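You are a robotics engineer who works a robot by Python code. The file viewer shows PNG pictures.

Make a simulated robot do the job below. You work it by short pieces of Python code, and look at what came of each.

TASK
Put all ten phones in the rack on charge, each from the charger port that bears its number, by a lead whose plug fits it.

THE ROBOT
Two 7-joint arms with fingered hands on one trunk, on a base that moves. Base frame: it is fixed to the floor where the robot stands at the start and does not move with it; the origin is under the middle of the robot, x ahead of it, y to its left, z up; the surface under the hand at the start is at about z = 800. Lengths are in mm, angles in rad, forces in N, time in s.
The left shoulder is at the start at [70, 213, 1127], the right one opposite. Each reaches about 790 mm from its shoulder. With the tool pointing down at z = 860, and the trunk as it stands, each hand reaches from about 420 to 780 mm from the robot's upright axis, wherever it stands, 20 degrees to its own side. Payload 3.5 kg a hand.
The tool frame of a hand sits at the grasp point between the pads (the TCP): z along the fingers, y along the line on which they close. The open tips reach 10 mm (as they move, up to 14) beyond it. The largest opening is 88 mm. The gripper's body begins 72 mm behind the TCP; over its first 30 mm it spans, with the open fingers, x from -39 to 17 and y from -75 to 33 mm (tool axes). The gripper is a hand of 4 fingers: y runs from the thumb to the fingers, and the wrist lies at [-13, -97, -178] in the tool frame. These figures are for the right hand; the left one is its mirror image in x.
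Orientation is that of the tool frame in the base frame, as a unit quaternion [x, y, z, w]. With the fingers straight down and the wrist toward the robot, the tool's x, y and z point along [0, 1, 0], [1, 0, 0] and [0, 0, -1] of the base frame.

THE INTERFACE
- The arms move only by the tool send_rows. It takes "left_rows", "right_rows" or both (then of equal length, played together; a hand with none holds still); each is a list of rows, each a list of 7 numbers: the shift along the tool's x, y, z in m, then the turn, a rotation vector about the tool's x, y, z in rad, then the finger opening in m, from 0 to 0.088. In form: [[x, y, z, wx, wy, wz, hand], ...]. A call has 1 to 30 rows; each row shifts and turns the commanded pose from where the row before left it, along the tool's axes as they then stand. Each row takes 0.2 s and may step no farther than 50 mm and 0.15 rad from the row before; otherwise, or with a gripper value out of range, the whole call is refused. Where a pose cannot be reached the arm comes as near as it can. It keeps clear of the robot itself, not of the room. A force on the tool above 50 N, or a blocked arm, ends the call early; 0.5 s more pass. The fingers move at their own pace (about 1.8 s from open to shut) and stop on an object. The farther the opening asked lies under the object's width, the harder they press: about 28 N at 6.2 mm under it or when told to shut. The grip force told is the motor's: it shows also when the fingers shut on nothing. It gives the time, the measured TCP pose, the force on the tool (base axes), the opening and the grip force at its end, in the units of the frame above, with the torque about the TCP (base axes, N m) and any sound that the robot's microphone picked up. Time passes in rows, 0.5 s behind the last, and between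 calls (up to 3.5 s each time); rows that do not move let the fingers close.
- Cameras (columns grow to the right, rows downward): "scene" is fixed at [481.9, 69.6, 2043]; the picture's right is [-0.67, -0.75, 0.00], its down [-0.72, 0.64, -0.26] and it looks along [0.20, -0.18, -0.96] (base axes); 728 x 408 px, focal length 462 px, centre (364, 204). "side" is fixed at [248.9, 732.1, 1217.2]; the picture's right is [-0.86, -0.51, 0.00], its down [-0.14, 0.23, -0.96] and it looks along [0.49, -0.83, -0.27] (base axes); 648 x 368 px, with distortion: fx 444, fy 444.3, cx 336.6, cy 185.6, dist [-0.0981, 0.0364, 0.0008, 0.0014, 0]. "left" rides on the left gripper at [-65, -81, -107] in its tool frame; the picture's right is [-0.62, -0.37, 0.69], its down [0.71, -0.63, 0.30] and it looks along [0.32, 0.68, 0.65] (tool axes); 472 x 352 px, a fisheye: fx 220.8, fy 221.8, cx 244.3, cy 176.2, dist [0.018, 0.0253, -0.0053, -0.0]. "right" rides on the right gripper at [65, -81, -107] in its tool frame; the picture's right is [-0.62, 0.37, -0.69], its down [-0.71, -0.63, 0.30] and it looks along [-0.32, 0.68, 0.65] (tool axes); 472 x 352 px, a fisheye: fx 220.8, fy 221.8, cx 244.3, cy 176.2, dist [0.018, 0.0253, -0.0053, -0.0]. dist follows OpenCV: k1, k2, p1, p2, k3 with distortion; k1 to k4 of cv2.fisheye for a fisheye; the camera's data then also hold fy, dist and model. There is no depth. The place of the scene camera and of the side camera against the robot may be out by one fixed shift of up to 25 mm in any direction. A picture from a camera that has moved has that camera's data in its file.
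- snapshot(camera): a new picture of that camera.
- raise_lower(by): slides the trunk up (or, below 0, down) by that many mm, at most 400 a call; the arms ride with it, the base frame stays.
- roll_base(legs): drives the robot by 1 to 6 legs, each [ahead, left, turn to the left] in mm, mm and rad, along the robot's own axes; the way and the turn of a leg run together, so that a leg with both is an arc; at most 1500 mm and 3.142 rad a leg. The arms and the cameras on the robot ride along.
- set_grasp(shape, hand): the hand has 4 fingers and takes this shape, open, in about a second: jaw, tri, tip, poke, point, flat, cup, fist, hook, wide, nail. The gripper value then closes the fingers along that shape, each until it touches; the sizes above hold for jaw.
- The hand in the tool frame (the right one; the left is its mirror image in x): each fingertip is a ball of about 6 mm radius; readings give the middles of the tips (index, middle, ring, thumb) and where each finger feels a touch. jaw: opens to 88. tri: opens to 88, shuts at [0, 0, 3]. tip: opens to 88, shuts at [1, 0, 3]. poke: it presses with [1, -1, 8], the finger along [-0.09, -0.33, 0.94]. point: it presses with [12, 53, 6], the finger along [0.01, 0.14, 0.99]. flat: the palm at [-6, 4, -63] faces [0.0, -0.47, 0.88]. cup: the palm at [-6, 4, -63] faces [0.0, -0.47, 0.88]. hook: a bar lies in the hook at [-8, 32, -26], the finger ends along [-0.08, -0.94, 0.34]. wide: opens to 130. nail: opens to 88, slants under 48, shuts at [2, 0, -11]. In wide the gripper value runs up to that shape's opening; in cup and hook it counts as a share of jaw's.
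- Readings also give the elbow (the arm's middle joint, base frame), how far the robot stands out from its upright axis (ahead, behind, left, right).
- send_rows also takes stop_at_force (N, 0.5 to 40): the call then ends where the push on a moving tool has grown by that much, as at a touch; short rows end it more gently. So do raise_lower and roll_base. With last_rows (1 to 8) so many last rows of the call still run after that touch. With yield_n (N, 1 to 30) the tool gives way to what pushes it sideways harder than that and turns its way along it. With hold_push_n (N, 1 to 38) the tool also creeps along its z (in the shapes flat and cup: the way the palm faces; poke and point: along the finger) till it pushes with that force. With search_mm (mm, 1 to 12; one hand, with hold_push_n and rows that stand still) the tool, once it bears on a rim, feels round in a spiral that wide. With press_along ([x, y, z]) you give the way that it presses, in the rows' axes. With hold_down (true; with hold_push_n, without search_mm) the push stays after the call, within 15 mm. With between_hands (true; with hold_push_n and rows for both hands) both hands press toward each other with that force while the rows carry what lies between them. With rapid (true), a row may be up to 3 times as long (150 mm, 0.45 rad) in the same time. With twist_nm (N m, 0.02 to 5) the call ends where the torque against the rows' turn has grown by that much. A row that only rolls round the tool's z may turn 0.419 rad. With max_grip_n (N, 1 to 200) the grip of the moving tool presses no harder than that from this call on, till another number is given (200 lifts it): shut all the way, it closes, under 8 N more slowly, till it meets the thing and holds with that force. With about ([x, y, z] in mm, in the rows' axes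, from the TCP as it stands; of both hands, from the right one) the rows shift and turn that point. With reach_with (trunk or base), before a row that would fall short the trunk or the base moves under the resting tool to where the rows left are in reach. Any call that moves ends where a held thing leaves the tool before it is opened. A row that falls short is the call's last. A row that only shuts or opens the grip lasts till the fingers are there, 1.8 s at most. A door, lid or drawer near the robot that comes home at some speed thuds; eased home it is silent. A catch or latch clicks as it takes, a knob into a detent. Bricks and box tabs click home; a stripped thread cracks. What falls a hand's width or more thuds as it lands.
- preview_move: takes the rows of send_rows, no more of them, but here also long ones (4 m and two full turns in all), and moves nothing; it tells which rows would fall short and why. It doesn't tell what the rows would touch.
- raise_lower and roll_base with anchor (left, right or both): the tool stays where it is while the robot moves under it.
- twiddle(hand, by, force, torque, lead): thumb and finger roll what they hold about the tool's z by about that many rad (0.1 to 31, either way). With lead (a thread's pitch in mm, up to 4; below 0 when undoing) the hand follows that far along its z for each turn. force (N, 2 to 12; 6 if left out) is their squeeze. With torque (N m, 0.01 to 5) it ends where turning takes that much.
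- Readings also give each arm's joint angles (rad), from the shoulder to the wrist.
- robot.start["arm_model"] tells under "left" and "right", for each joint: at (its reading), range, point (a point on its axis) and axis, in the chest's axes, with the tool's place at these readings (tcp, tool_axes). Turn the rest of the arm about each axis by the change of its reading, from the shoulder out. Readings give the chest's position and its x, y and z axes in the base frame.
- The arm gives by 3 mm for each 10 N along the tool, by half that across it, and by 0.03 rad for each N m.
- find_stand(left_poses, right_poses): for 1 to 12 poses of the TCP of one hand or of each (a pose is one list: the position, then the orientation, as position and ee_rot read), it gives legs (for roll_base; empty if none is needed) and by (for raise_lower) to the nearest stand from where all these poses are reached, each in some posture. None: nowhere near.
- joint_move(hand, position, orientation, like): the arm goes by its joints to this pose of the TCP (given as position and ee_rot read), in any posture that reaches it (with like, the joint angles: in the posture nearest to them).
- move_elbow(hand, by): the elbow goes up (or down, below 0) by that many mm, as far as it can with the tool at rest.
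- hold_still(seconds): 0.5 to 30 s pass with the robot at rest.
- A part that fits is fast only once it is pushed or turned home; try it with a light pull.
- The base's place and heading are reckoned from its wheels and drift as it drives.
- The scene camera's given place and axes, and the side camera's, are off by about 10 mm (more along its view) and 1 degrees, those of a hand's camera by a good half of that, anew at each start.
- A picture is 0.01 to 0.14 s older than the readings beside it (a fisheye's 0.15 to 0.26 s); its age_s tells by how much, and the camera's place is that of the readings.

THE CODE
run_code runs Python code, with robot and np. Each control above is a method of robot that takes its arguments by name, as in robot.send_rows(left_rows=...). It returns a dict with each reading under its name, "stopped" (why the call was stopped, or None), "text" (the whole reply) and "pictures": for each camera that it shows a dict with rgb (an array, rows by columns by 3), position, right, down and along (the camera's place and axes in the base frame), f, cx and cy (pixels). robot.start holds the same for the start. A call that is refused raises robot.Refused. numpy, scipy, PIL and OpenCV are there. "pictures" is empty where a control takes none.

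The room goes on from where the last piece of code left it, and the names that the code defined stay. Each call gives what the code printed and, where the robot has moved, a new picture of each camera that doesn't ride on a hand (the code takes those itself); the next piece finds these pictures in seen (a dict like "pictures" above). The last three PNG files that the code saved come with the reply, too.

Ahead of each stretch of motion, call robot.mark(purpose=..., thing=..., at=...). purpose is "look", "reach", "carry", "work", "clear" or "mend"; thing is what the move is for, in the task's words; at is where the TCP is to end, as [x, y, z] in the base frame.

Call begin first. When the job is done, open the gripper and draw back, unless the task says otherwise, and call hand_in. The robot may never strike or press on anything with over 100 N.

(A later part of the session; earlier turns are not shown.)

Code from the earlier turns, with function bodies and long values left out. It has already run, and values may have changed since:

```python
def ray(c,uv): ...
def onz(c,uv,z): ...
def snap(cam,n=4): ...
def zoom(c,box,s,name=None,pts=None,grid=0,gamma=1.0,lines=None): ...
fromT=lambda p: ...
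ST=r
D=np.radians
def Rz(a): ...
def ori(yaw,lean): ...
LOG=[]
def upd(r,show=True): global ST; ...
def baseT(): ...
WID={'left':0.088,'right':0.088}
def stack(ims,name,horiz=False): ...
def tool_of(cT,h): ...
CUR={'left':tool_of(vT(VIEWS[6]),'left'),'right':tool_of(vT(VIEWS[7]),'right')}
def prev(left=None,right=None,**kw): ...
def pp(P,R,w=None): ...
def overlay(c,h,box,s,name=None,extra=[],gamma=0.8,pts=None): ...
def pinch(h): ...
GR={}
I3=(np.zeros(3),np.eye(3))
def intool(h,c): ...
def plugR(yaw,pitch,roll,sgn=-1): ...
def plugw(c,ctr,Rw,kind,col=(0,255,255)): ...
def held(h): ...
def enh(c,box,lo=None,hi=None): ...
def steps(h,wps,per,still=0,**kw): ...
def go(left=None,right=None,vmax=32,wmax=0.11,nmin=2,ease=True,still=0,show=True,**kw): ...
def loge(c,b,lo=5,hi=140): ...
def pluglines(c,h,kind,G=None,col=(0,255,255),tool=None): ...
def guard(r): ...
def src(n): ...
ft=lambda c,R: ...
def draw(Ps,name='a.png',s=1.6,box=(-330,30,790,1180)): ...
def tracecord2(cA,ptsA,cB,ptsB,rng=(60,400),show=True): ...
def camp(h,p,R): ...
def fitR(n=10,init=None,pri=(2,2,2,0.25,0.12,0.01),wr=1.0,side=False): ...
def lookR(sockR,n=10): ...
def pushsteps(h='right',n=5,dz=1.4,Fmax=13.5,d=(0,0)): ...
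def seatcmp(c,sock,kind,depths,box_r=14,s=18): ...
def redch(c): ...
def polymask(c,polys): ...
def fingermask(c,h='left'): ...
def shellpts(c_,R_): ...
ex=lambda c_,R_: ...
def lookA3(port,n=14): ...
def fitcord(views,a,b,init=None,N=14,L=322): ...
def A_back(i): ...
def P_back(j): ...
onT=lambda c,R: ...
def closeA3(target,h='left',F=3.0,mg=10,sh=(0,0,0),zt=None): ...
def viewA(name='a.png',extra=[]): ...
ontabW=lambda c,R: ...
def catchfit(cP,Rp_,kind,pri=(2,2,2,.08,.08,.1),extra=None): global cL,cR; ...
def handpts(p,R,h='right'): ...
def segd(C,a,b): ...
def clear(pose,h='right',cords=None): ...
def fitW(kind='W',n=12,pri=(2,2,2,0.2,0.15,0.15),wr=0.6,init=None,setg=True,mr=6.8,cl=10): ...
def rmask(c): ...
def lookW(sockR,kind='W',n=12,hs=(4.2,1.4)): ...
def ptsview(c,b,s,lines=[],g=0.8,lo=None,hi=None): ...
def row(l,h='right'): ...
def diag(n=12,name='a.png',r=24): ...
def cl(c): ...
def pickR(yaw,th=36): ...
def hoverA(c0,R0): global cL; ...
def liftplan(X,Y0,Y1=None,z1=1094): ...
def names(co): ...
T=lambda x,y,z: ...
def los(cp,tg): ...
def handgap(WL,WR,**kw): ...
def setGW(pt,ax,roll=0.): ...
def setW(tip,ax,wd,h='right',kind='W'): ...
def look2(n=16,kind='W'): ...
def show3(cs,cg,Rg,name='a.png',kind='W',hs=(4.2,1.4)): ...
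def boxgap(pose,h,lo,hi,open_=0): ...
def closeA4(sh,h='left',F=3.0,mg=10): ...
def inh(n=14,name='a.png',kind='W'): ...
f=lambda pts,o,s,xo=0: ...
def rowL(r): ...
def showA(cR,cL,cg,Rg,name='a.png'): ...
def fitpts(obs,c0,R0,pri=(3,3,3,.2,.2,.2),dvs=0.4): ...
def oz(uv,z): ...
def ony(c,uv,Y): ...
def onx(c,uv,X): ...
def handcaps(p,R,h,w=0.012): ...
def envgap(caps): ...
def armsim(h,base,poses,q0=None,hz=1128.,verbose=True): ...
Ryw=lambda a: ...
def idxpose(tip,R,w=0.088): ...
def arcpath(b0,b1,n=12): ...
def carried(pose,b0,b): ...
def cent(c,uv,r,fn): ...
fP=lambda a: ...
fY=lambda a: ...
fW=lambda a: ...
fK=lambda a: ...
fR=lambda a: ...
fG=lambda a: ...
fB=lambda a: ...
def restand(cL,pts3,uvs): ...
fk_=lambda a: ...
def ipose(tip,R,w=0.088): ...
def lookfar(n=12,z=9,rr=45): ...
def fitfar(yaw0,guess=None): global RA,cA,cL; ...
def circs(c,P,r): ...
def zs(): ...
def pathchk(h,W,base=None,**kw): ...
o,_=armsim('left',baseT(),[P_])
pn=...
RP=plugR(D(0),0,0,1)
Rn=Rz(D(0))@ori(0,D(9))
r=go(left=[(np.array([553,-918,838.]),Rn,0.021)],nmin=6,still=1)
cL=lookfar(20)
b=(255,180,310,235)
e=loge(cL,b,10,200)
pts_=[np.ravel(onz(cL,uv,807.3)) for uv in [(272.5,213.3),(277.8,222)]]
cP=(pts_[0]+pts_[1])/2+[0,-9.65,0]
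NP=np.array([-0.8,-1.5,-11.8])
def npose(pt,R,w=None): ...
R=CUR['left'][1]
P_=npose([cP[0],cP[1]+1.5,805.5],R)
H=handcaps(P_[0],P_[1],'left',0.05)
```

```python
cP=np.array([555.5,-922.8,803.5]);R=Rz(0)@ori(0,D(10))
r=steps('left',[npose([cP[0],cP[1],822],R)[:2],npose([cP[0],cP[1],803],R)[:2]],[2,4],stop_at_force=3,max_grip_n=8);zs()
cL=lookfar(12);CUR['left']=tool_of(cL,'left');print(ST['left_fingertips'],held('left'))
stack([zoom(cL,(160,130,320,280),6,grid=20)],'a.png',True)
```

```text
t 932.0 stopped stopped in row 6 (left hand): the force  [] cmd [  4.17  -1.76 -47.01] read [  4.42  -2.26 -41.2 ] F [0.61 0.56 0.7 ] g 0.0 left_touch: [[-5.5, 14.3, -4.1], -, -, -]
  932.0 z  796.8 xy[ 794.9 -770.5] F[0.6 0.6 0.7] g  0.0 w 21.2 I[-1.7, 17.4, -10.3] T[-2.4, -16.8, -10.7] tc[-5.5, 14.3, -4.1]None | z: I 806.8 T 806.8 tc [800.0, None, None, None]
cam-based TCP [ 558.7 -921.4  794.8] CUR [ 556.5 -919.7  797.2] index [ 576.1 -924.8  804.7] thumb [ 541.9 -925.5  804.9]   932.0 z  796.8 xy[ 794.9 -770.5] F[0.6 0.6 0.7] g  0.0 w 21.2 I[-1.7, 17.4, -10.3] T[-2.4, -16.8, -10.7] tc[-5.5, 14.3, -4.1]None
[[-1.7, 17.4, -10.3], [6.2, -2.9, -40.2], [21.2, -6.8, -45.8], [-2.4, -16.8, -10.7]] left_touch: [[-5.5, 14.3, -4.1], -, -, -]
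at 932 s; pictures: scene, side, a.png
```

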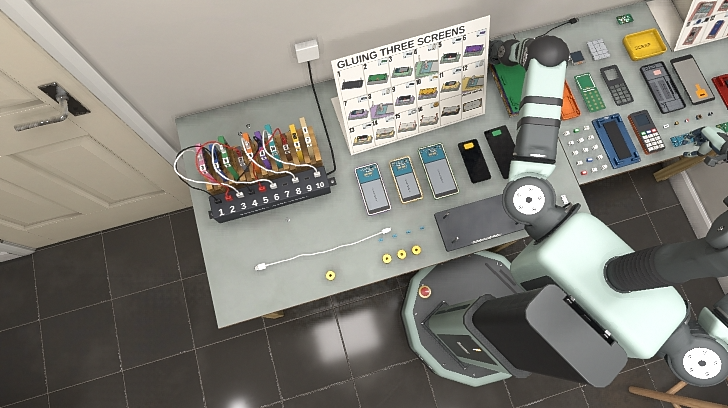

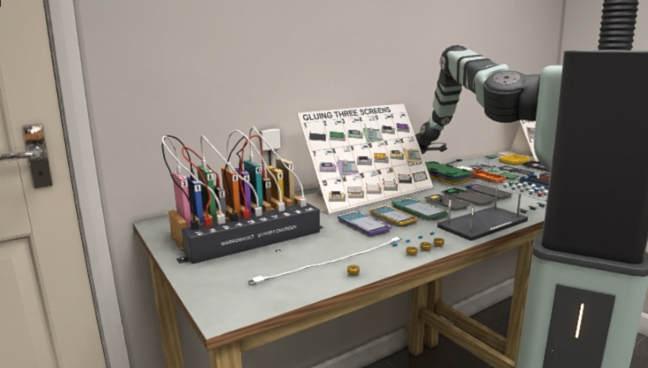

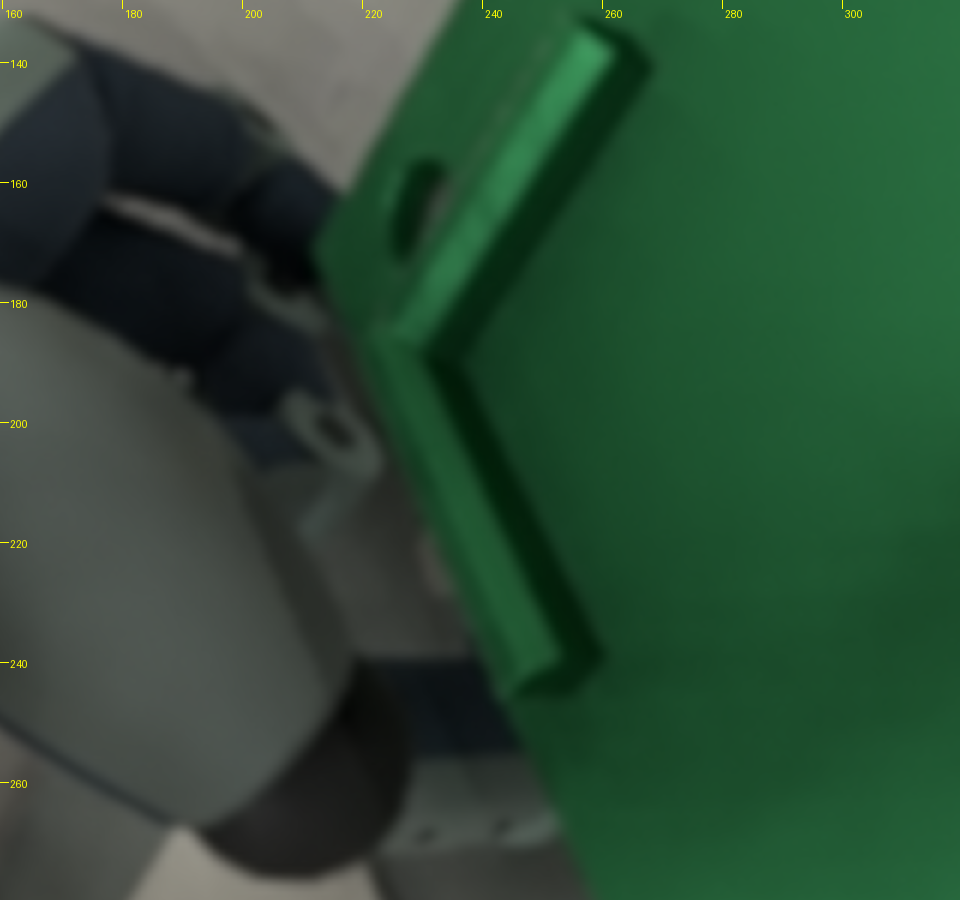

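```python
st=np.ravel(onz(cL,(231.5,223.5),804));p,R=CUR['left'];m=p+R@(np.array(ST['left_fingertips'][0])+ST['left_fingertips'][3])/2;print('shell tip',st,'tips middle',m)
dx=float(np.clip(st[0]-m[0],-3,3))
closeA4([dx*0.8,0,0],F=3.0,mg=5);zs()
p,R=CUR['left']
robot.mark(purpose='carry',thing='black lead for phone 9, out from behind the frames',at=fromT([560,-990,1170]).tolist())
r=steps('left',[(p+[0,0,16],R),(p+[2,-2,44],R)],[2,3],still=1);zs()
ct0=intool('left',snap('left',16))
b=(205,170,295,260);stack([zoom(enh(ct0,b),b,9,grid=10)],'a.png',True)
```

```text
shell tip [ 556.55 -910.85  804.  ] tips middle [ 559.01 -925.16  804.82]
t 933.7 stopped: None []
  left T [ 557.5 -921.2  797.3] F [1.5 0.3 3.2] w 8.4 g 4.8 q [ 2.04  0.64 -0.17  1.42  0.5   0.06  0.24]  [[-4.9, 6.2, -6.1], -, -, [-2.3, -5.7, -9.6]]
moved [-1.58 -0.86  0.5 ] [[-2.8, 9.8, -9.9], [6.2, -2.9, -40.2], [21.2, -6.8, -45.8], [-2.9, -11.9, -10.8]]
  933.7 z  797.3 xy[ 793.1 -770.5] F[1.5 0.3 3.2] g  4.8 w  8.4 I[-2.8, 9.8, -9.9] T[-2.9, -11.9, -10.8] tc[-4.9, 6.2, -6.1][-2.3, -5.7, -9.6] | z: I 806.7 T 807.4 tc [802.5, None, None, 806.3]
t 935.4 stopped None [] cmd [ 2. -2. 44.] read [ 1.68 -2.04 41.  ] F [-0.17  0.93 -0.4 ] g 3.6 left_touch: [[-2.4, 5.8, -11.1], -, -, [-2.0, -6.1, -10.7]]
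  935.4 z  838.3 xy[ 793.6 -773.1] F[-0.2  0.9 -0.4] g  3.6 w  7.6 I[-2.8, 9.8, -9.9] T[-1.7, -10.6, -12.0] tc[-2.4, 5.8, -11.1][-2.0, -6.1, -10.7] | z: I 847.6 T 849.8 tc [848.8, None, None, 848.5]
at 935 s; pictures: scene, side, a.png
```

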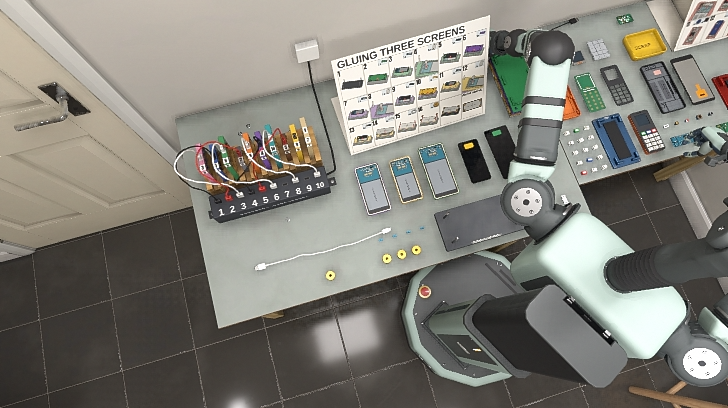

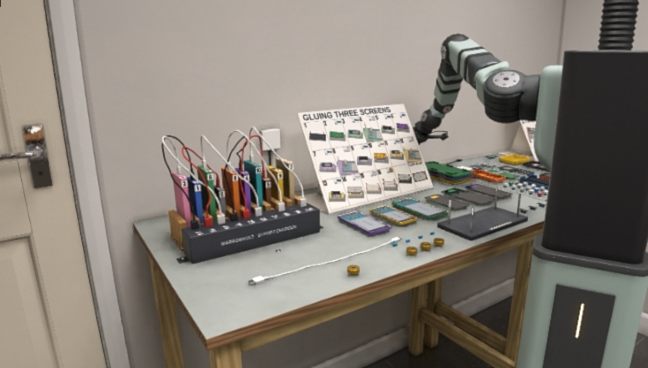

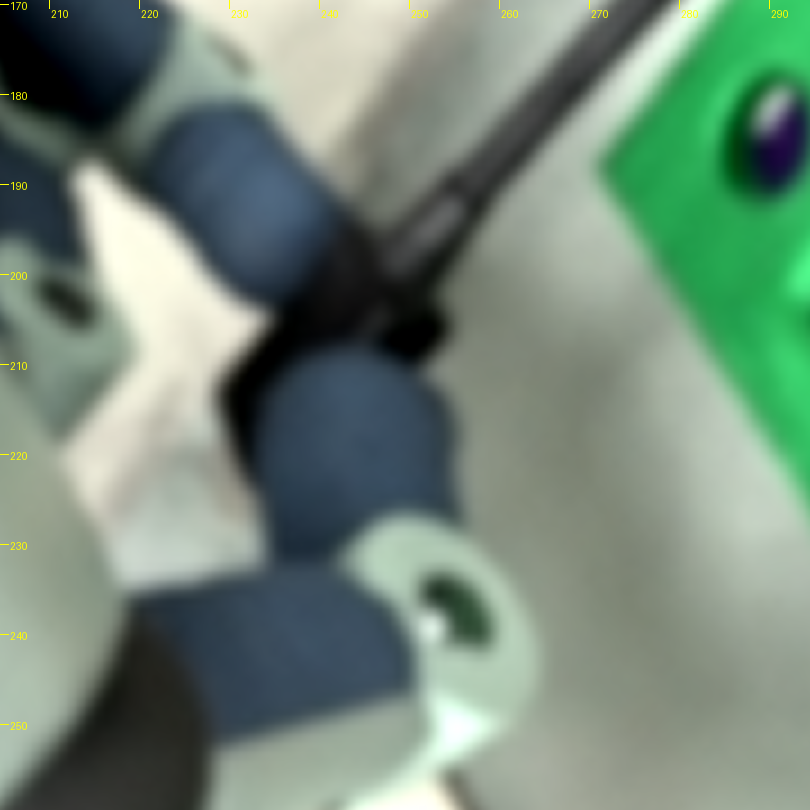

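```python
def ontool(ct,uv,y):
    d=ray(ct,uv)[0];return (ct['position']+d*(y-ct['position'][1])/d[1]).round(1)
print('stub root',ontool(ct0,(247,200),-0.2),'stub end',ontool(ct0,(256.5,190.5),-0.2),'cord',ontool(ct0,(276,170.5),-0.2),'rear near bottom',ontool(ct0,(254.5,206.5),-5.35),'front far top',ontool(ct0,(228.7,212),4.95))
GR['left']=(np.array([-0.5,-0.2,-8.5]),Ryw(D(84)))
b=(205,170,295,260);stack([zoom(enh(ct0,b),b,8,grid=10),zoom(enh(ct0,b),b,8,lines=pluglines(ct0,'left','K',tool=I3))],'a.png',True)
```

```text
stub root [-8.8 -0.2 -9.8] stub end [-17.6  -0.2  -9.3] cord [-35.1  -0.2  -8.5] rear near bottom [-9.3 -5.3 -6.3] front far top [ 8.7  5.  -9.3]
at 935 s; pictures: a.png
```

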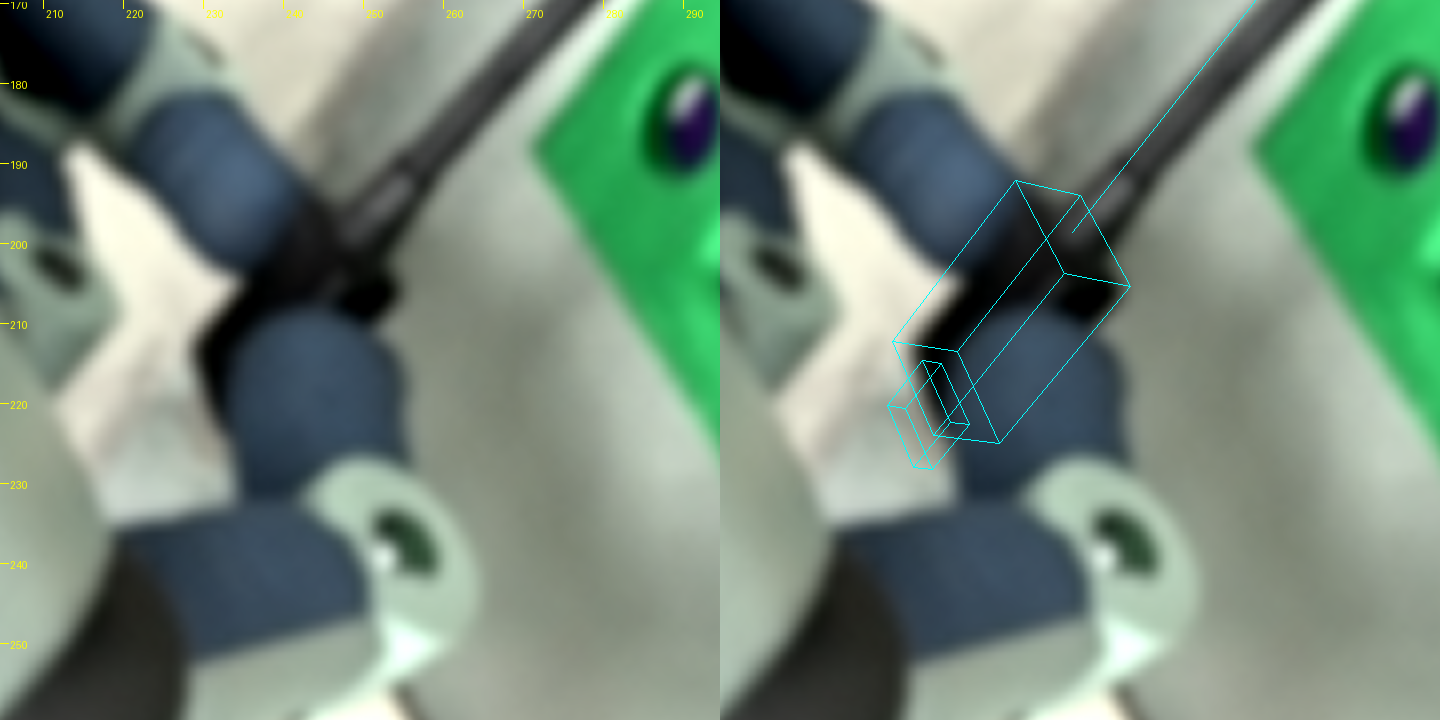

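```python
W1=(np.array([556,-950,960.]),ori(D(8),D(12)));W2=(np.array([554,-975,1070.]),ori(D(14),D(12)));W3=(np.array([550,-985,1178.]),ori(D(18),D(12)))
res=pathchk('left',[W1,W2,W3])
def gripchk(ref=None,name='a.png'):
    c=intool('left',snap('left',12));l=LOG[-1];tc=l.get('left_touch');ft=l['left_fingertips']
    if tc and tc[0] and tc[3]: print('offsets',(np.array(tc[0])-ft[0]).round(1),(np.array(tc[3])-ft[3]).round(1),'g',l['left_grip_force'],'w',l['left_width'])
    b=(215,178,280,243);stack([zoom(enh(x,b),b,9,grid=10) for x in ([ref] if ref else [])+[c]],name,True);return c
if res['err']<2 and res['armsign']>5:
    r=guard(go(left=[W1],vmax=24));ct1=gripchk(ct0)
```

```text
{'n': 14, 'err': np.float64(0.0), 'mg': np.float64(0.57), 'armsign': np.float64(25.0), 'wall': 16, 'fr': 13, 'sign': 21}
t 937.4 stopped: None []
  left T [ 555.4 -949.9  959.3] F [-0.6 -0.1 -0.1] w 7.6 g 3.0 q [ 2.36  0.45 -0.24  1.39  0.73 -0.34  0.2 ]  [[-2.1, 5.3, -11.6], -, -, [-1.7, -5.7, -12.6]]
offsets [ 0.7 -4.5 -1.7] [ 0.   4.9 -0.6] g 3.0 w 7.6
at 938 s; pictures: scene, side, a.png
```

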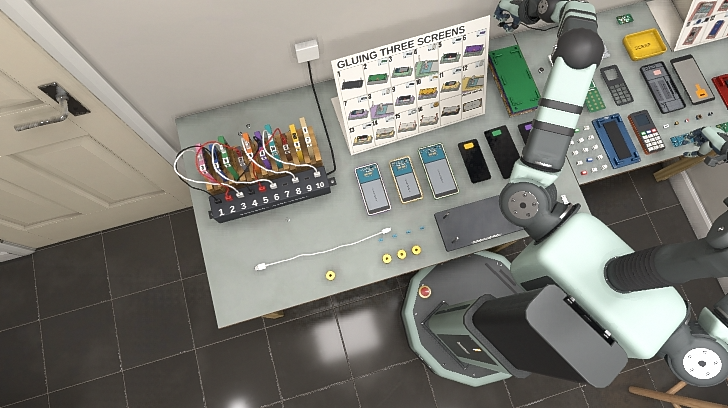

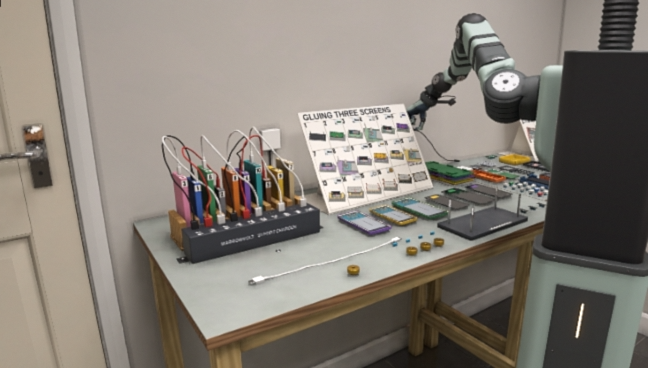

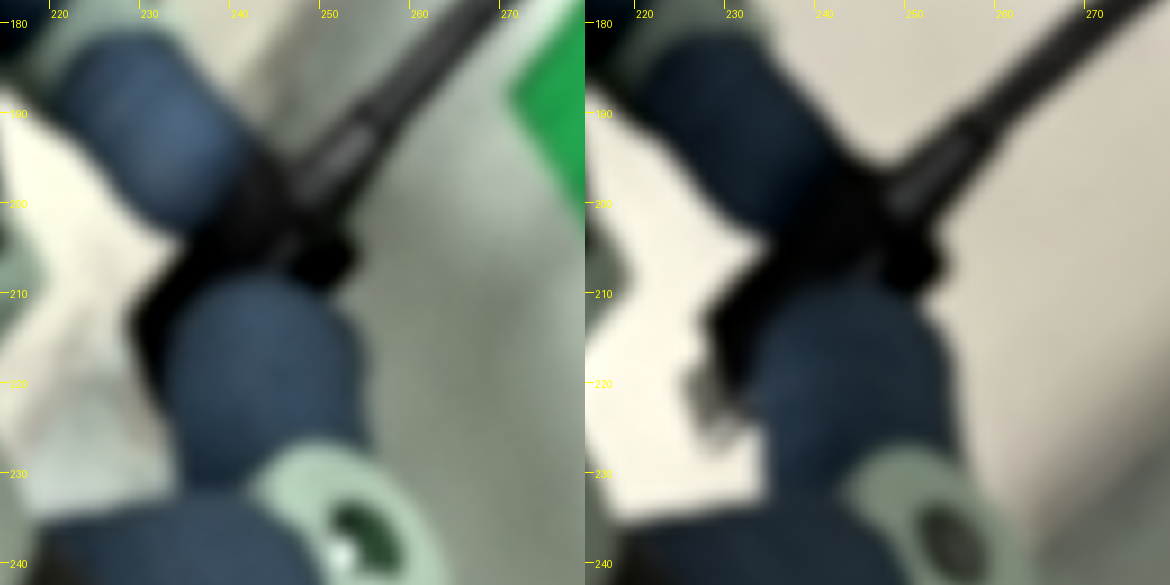

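```python
print(CUR['left'][0],CUR['right'][0],WID,baseT())
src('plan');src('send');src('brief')
c=gripchk(ct1)
s=snap('side',3);sc=snap('scene',3)
from PIL import Image
Image.fromarray(np.clip(sc['rgb'],0,255).astype(np.uint8)).resize((1456,816),Image.BICUBIC).save('b.png')
cl=snap('left',6)
Image.fromarray(np.clip(cl['rgb'],0,255).astype(np.uint8)).resize((1416,1056),Image.BICUBIC).save('c.png')
```

```text
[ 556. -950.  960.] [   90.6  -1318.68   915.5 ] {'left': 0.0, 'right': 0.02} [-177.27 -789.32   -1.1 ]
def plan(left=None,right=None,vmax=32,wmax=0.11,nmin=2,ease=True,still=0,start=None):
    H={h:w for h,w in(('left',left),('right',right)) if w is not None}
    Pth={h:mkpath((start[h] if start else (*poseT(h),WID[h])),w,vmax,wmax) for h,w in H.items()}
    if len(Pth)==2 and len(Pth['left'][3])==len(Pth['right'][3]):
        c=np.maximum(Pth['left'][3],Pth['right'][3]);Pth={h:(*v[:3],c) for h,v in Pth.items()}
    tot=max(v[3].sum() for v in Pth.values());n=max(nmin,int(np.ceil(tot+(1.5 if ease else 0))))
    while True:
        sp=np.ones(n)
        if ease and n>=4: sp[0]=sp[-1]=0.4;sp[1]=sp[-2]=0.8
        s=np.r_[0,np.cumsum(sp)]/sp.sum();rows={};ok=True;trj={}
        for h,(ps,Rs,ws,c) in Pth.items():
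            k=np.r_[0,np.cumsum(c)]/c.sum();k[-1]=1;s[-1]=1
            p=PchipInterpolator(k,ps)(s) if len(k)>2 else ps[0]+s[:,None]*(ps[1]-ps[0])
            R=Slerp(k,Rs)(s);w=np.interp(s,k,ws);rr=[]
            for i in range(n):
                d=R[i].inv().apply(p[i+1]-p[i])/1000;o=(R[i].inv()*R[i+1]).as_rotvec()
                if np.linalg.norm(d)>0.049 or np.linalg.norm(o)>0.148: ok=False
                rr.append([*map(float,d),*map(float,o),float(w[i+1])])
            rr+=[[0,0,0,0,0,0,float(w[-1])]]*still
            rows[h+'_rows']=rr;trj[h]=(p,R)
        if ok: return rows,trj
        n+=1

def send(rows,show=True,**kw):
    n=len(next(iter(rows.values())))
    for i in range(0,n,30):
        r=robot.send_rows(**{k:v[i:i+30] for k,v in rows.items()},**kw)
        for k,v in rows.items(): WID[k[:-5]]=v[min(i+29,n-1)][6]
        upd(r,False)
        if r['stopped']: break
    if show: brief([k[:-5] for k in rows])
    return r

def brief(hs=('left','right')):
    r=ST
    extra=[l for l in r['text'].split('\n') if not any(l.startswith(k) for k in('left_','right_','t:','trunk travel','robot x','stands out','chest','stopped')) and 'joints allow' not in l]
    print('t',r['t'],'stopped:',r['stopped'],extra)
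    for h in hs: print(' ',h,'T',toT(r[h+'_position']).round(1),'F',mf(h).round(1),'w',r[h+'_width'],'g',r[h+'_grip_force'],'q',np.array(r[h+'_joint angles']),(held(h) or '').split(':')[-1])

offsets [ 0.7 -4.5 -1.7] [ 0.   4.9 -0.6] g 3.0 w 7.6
at 938 s; pictures: a.png, b.png, c.png
```

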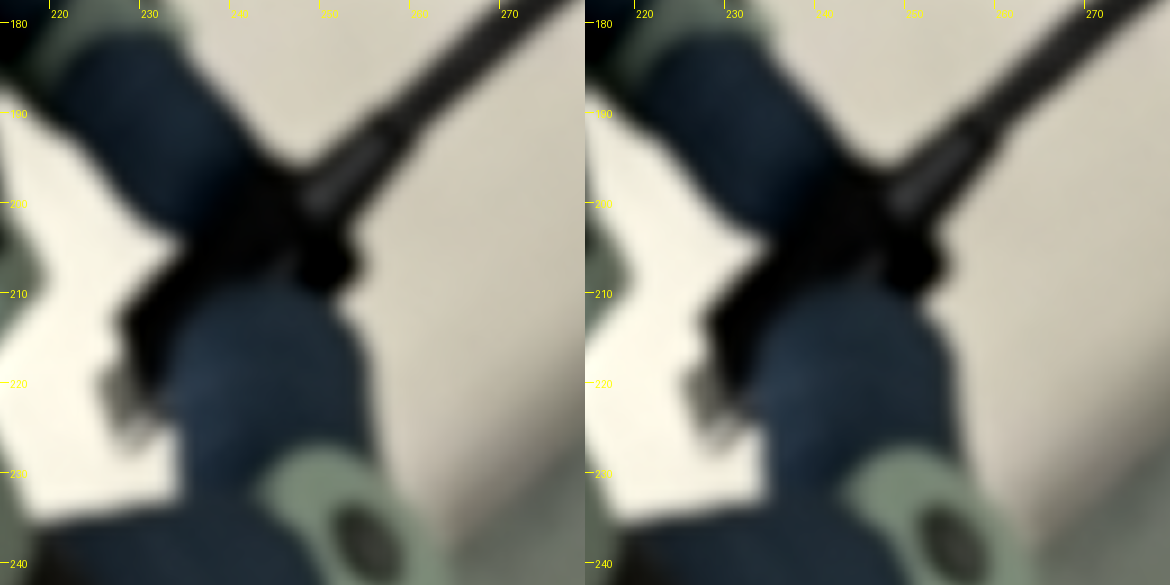

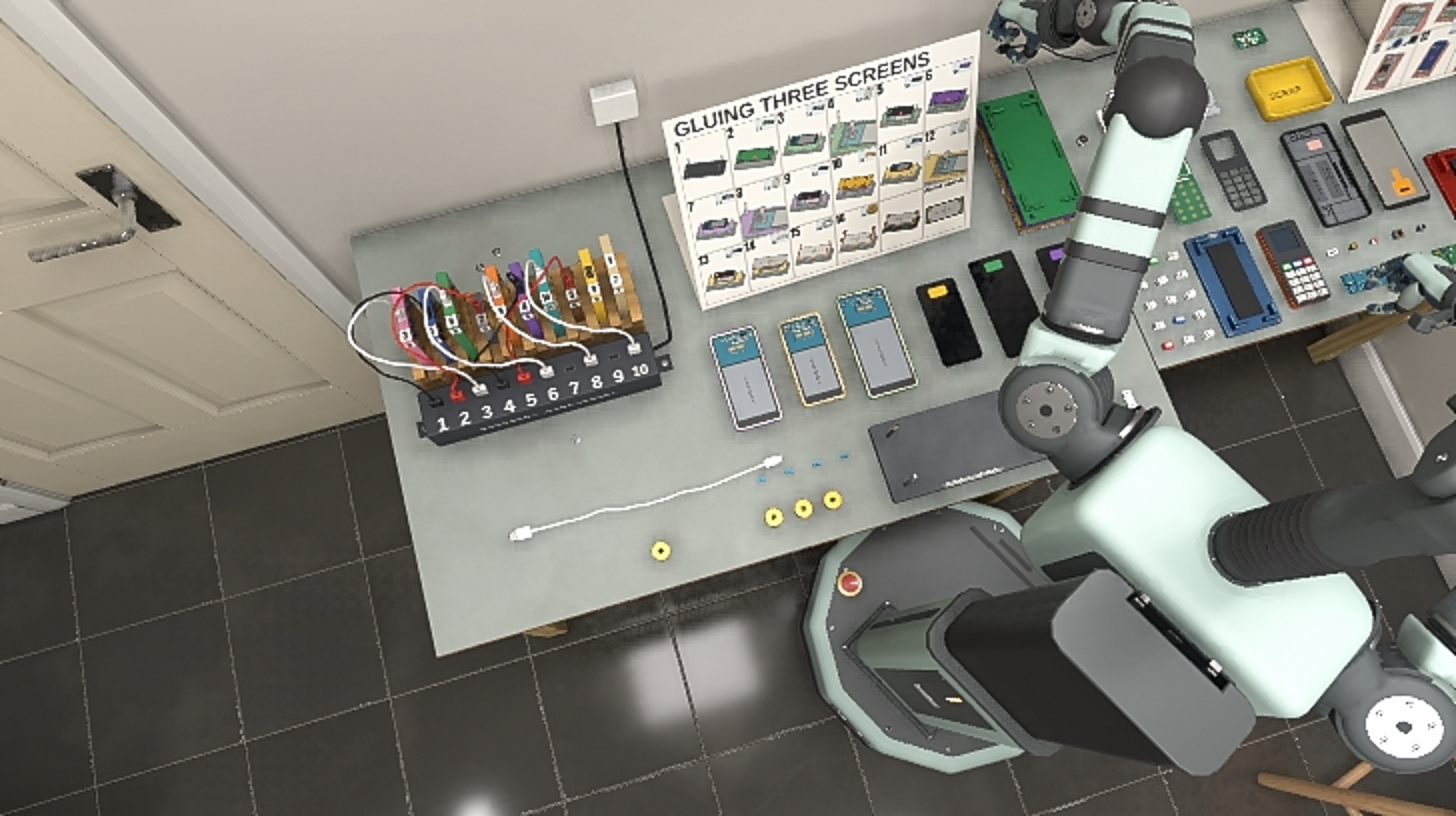

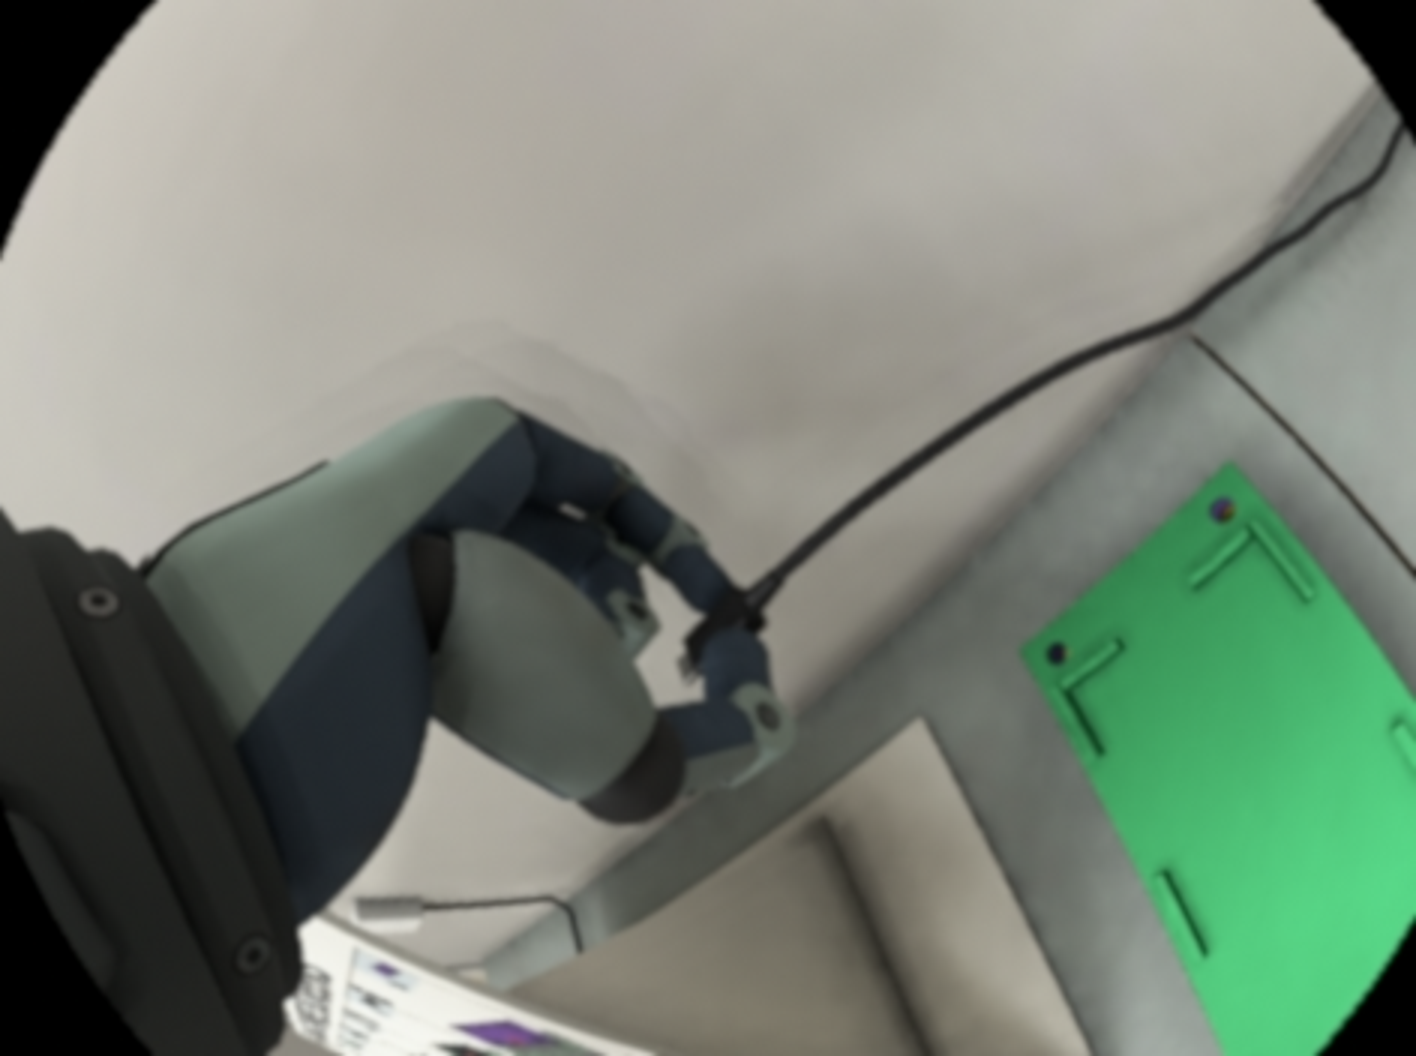

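```python
print(W2 if 'W2' in globals() else None)
W2=(np.array([554,-975,1070.]),ori(14*D,12*D),0.0);W3=(np.array([550,-985,1178.]),ori(18*D,12*D),0.0)
pathchk('left',[W2,W3],vmax=24)
prev(left=[W2,W3],vmax=24)
print(ST['left_joint angles'],ST['right_joint angles'])
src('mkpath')
```

```text
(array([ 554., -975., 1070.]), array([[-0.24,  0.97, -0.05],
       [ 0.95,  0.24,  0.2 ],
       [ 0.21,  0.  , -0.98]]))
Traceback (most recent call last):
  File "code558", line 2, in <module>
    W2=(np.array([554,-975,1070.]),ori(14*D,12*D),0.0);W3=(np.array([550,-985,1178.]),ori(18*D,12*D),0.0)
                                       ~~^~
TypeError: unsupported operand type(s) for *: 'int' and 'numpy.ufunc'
at 938 s; pictures: none, as the robot has not moved
```

```python
W2=(np.array([554,-975,1070.]),ori(D(14),D(12)),0.0);W3=(np.array([550,-985,1178.]),ori(D(18),D(12)),0.0)
pathchk('left',[W2,W3],vmax=24)
prev(left=[W2,W3],vmax=24)
print(ST['left_joint angles'],ST['right_joint angles'])
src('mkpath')
```

```text
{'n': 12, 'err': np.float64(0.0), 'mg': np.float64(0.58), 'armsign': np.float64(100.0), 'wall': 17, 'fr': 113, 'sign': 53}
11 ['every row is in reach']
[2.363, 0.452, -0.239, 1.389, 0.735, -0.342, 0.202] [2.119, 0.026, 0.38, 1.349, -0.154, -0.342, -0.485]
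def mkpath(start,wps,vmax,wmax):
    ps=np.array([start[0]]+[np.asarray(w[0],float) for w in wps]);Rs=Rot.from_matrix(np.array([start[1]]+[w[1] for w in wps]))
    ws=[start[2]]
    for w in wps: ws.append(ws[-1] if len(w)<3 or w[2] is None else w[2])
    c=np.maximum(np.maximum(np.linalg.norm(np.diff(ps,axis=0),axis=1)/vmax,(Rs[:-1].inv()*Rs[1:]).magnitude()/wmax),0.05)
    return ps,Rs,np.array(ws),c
at 938 s; pictures: scene, side
```

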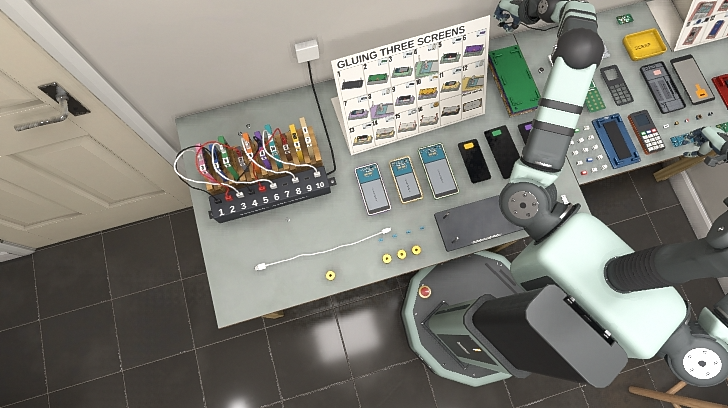

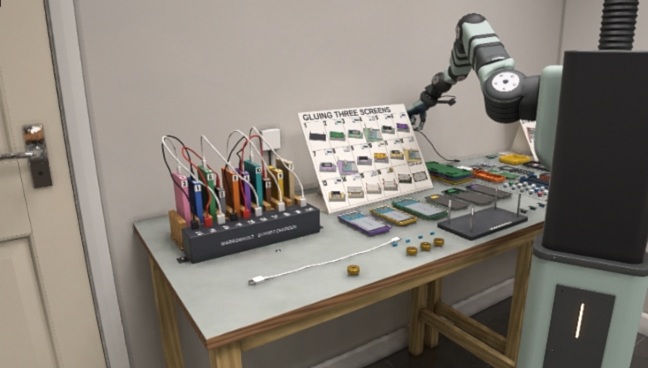

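```python
robot.mark(purpose='carry',thing='black lead for phone 9',at=fromT(W3[0]).tolist())
guard(go(left=[W2,W3],vmax=24))
c=gripchk(ct1)
cl=snap('left',6)
Image.fromarray(np.clip(cl['rgb'],0,255).astype(np.uint8)).resize((1416,1056),Image.BICUBIC).save('c.png')
```

```text
t 941.1 stopped: None []
  left T [ 548.  -984.1 1176.5] F [-0.1 -0.2 -0.3] w 7.4 g 2.7 q [ 2.29  0.19 -0.62  0.73  0.85 -1.2  -0.01]  [[0.3, 3.1, -5.7], -, -, [0.3, -7.2, -6.1]]
offsets [ 3.5 -4.5  4.8] [2.9 3.7 6.1] g 2.7 w 7.4
at 941 s; pictures: scene, side, a.png, c.png
```

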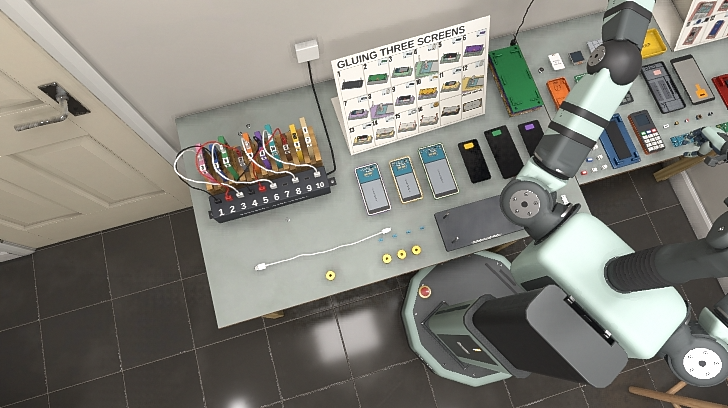

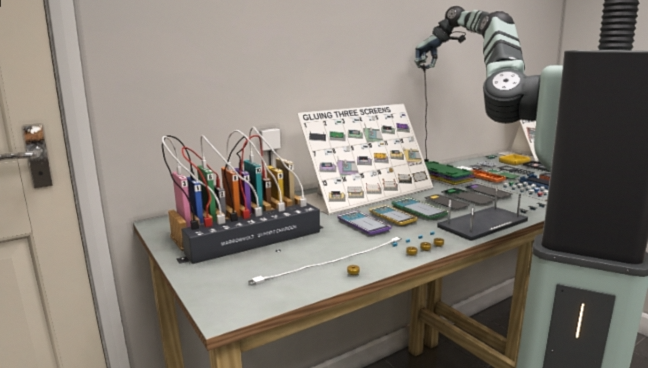

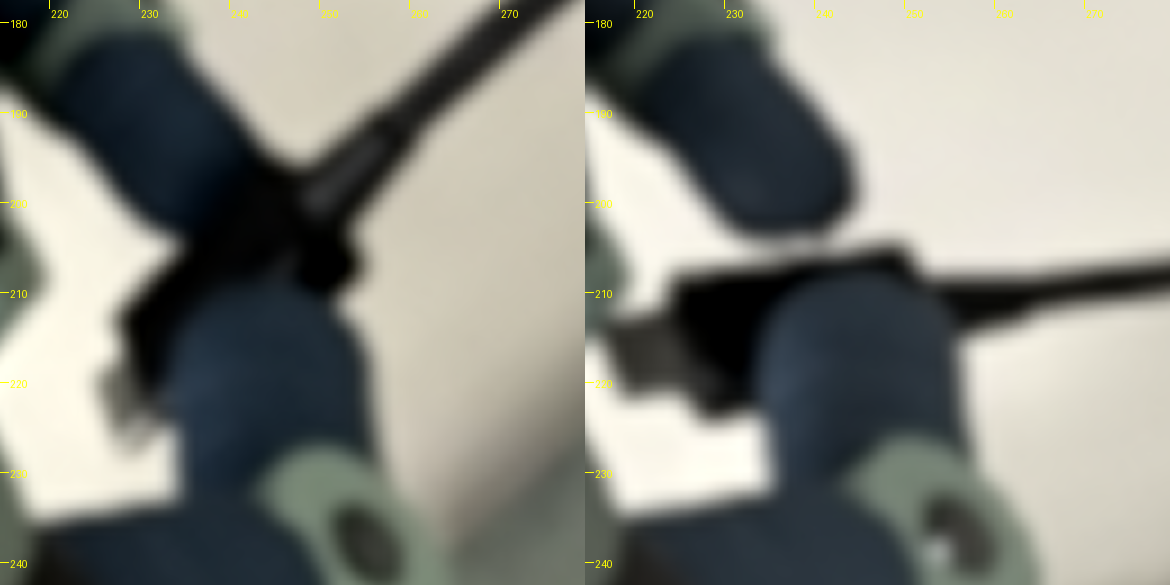

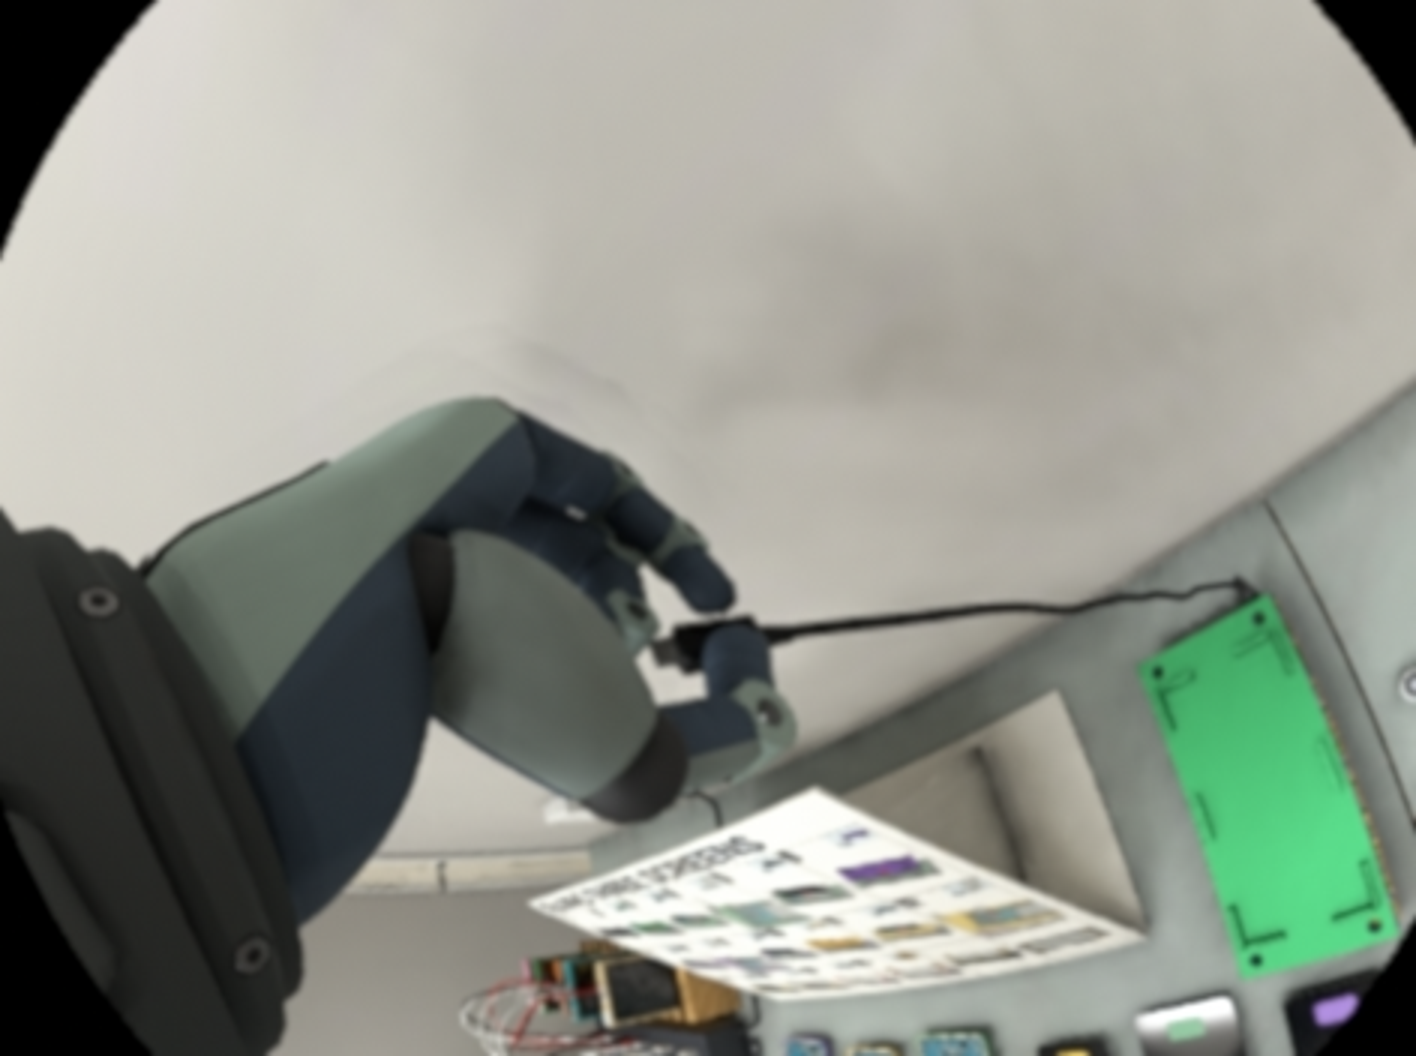

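```python
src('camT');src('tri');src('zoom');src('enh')
s=snap('side',8);sc=snap('scene',8)
cL=lookfar()
stack([zoom(enh(s,(405,130,455,185)),(405,130,455,185),12,grid=10),zoom(enh(sc,(495,10,545,65)),(495,10,545,65),12,grid=10),zoom(enh(cL,(385,170,440,225)),(385,170,440,225),12,grid=10)],'a.png',True)
```

```text
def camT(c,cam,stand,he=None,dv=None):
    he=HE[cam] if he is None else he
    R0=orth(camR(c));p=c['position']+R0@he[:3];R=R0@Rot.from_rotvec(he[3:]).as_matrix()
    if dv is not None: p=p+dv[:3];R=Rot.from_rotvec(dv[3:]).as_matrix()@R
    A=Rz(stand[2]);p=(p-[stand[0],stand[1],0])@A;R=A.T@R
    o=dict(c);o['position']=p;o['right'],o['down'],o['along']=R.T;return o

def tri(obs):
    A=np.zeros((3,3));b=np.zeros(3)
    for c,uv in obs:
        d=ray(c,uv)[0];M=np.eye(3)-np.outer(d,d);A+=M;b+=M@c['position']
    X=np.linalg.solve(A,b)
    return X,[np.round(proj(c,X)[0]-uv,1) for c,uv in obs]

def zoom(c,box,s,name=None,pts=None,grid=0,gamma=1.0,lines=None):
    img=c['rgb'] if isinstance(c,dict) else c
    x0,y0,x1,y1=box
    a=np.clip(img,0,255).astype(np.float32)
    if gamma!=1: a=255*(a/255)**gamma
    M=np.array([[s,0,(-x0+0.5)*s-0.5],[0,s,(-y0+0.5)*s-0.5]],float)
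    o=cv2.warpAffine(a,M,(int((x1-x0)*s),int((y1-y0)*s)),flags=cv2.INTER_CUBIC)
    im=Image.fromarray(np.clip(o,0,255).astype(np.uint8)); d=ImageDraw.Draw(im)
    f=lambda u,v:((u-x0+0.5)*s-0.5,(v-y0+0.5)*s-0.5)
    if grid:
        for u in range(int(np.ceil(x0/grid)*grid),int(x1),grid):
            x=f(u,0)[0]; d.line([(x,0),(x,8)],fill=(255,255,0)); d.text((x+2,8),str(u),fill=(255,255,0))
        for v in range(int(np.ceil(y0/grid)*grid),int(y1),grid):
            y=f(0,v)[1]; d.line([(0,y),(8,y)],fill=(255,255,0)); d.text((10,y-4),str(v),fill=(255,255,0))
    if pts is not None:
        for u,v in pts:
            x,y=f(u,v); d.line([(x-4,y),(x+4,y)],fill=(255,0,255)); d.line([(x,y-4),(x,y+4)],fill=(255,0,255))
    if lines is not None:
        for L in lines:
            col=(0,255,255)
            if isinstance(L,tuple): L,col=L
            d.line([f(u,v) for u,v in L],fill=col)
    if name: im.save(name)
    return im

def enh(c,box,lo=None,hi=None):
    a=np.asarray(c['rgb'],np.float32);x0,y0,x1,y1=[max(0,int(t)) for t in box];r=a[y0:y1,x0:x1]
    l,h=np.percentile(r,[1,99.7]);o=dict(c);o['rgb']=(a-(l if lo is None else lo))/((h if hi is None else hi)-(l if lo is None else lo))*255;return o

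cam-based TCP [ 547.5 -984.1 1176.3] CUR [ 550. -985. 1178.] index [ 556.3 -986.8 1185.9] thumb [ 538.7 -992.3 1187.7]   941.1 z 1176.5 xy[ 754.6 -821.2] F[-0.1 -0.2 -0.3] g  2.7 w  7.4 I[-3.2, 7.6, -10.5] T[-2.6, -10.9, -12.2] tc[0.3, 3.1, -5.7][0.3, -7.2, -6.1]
at 941 s; pictures: a.png
```

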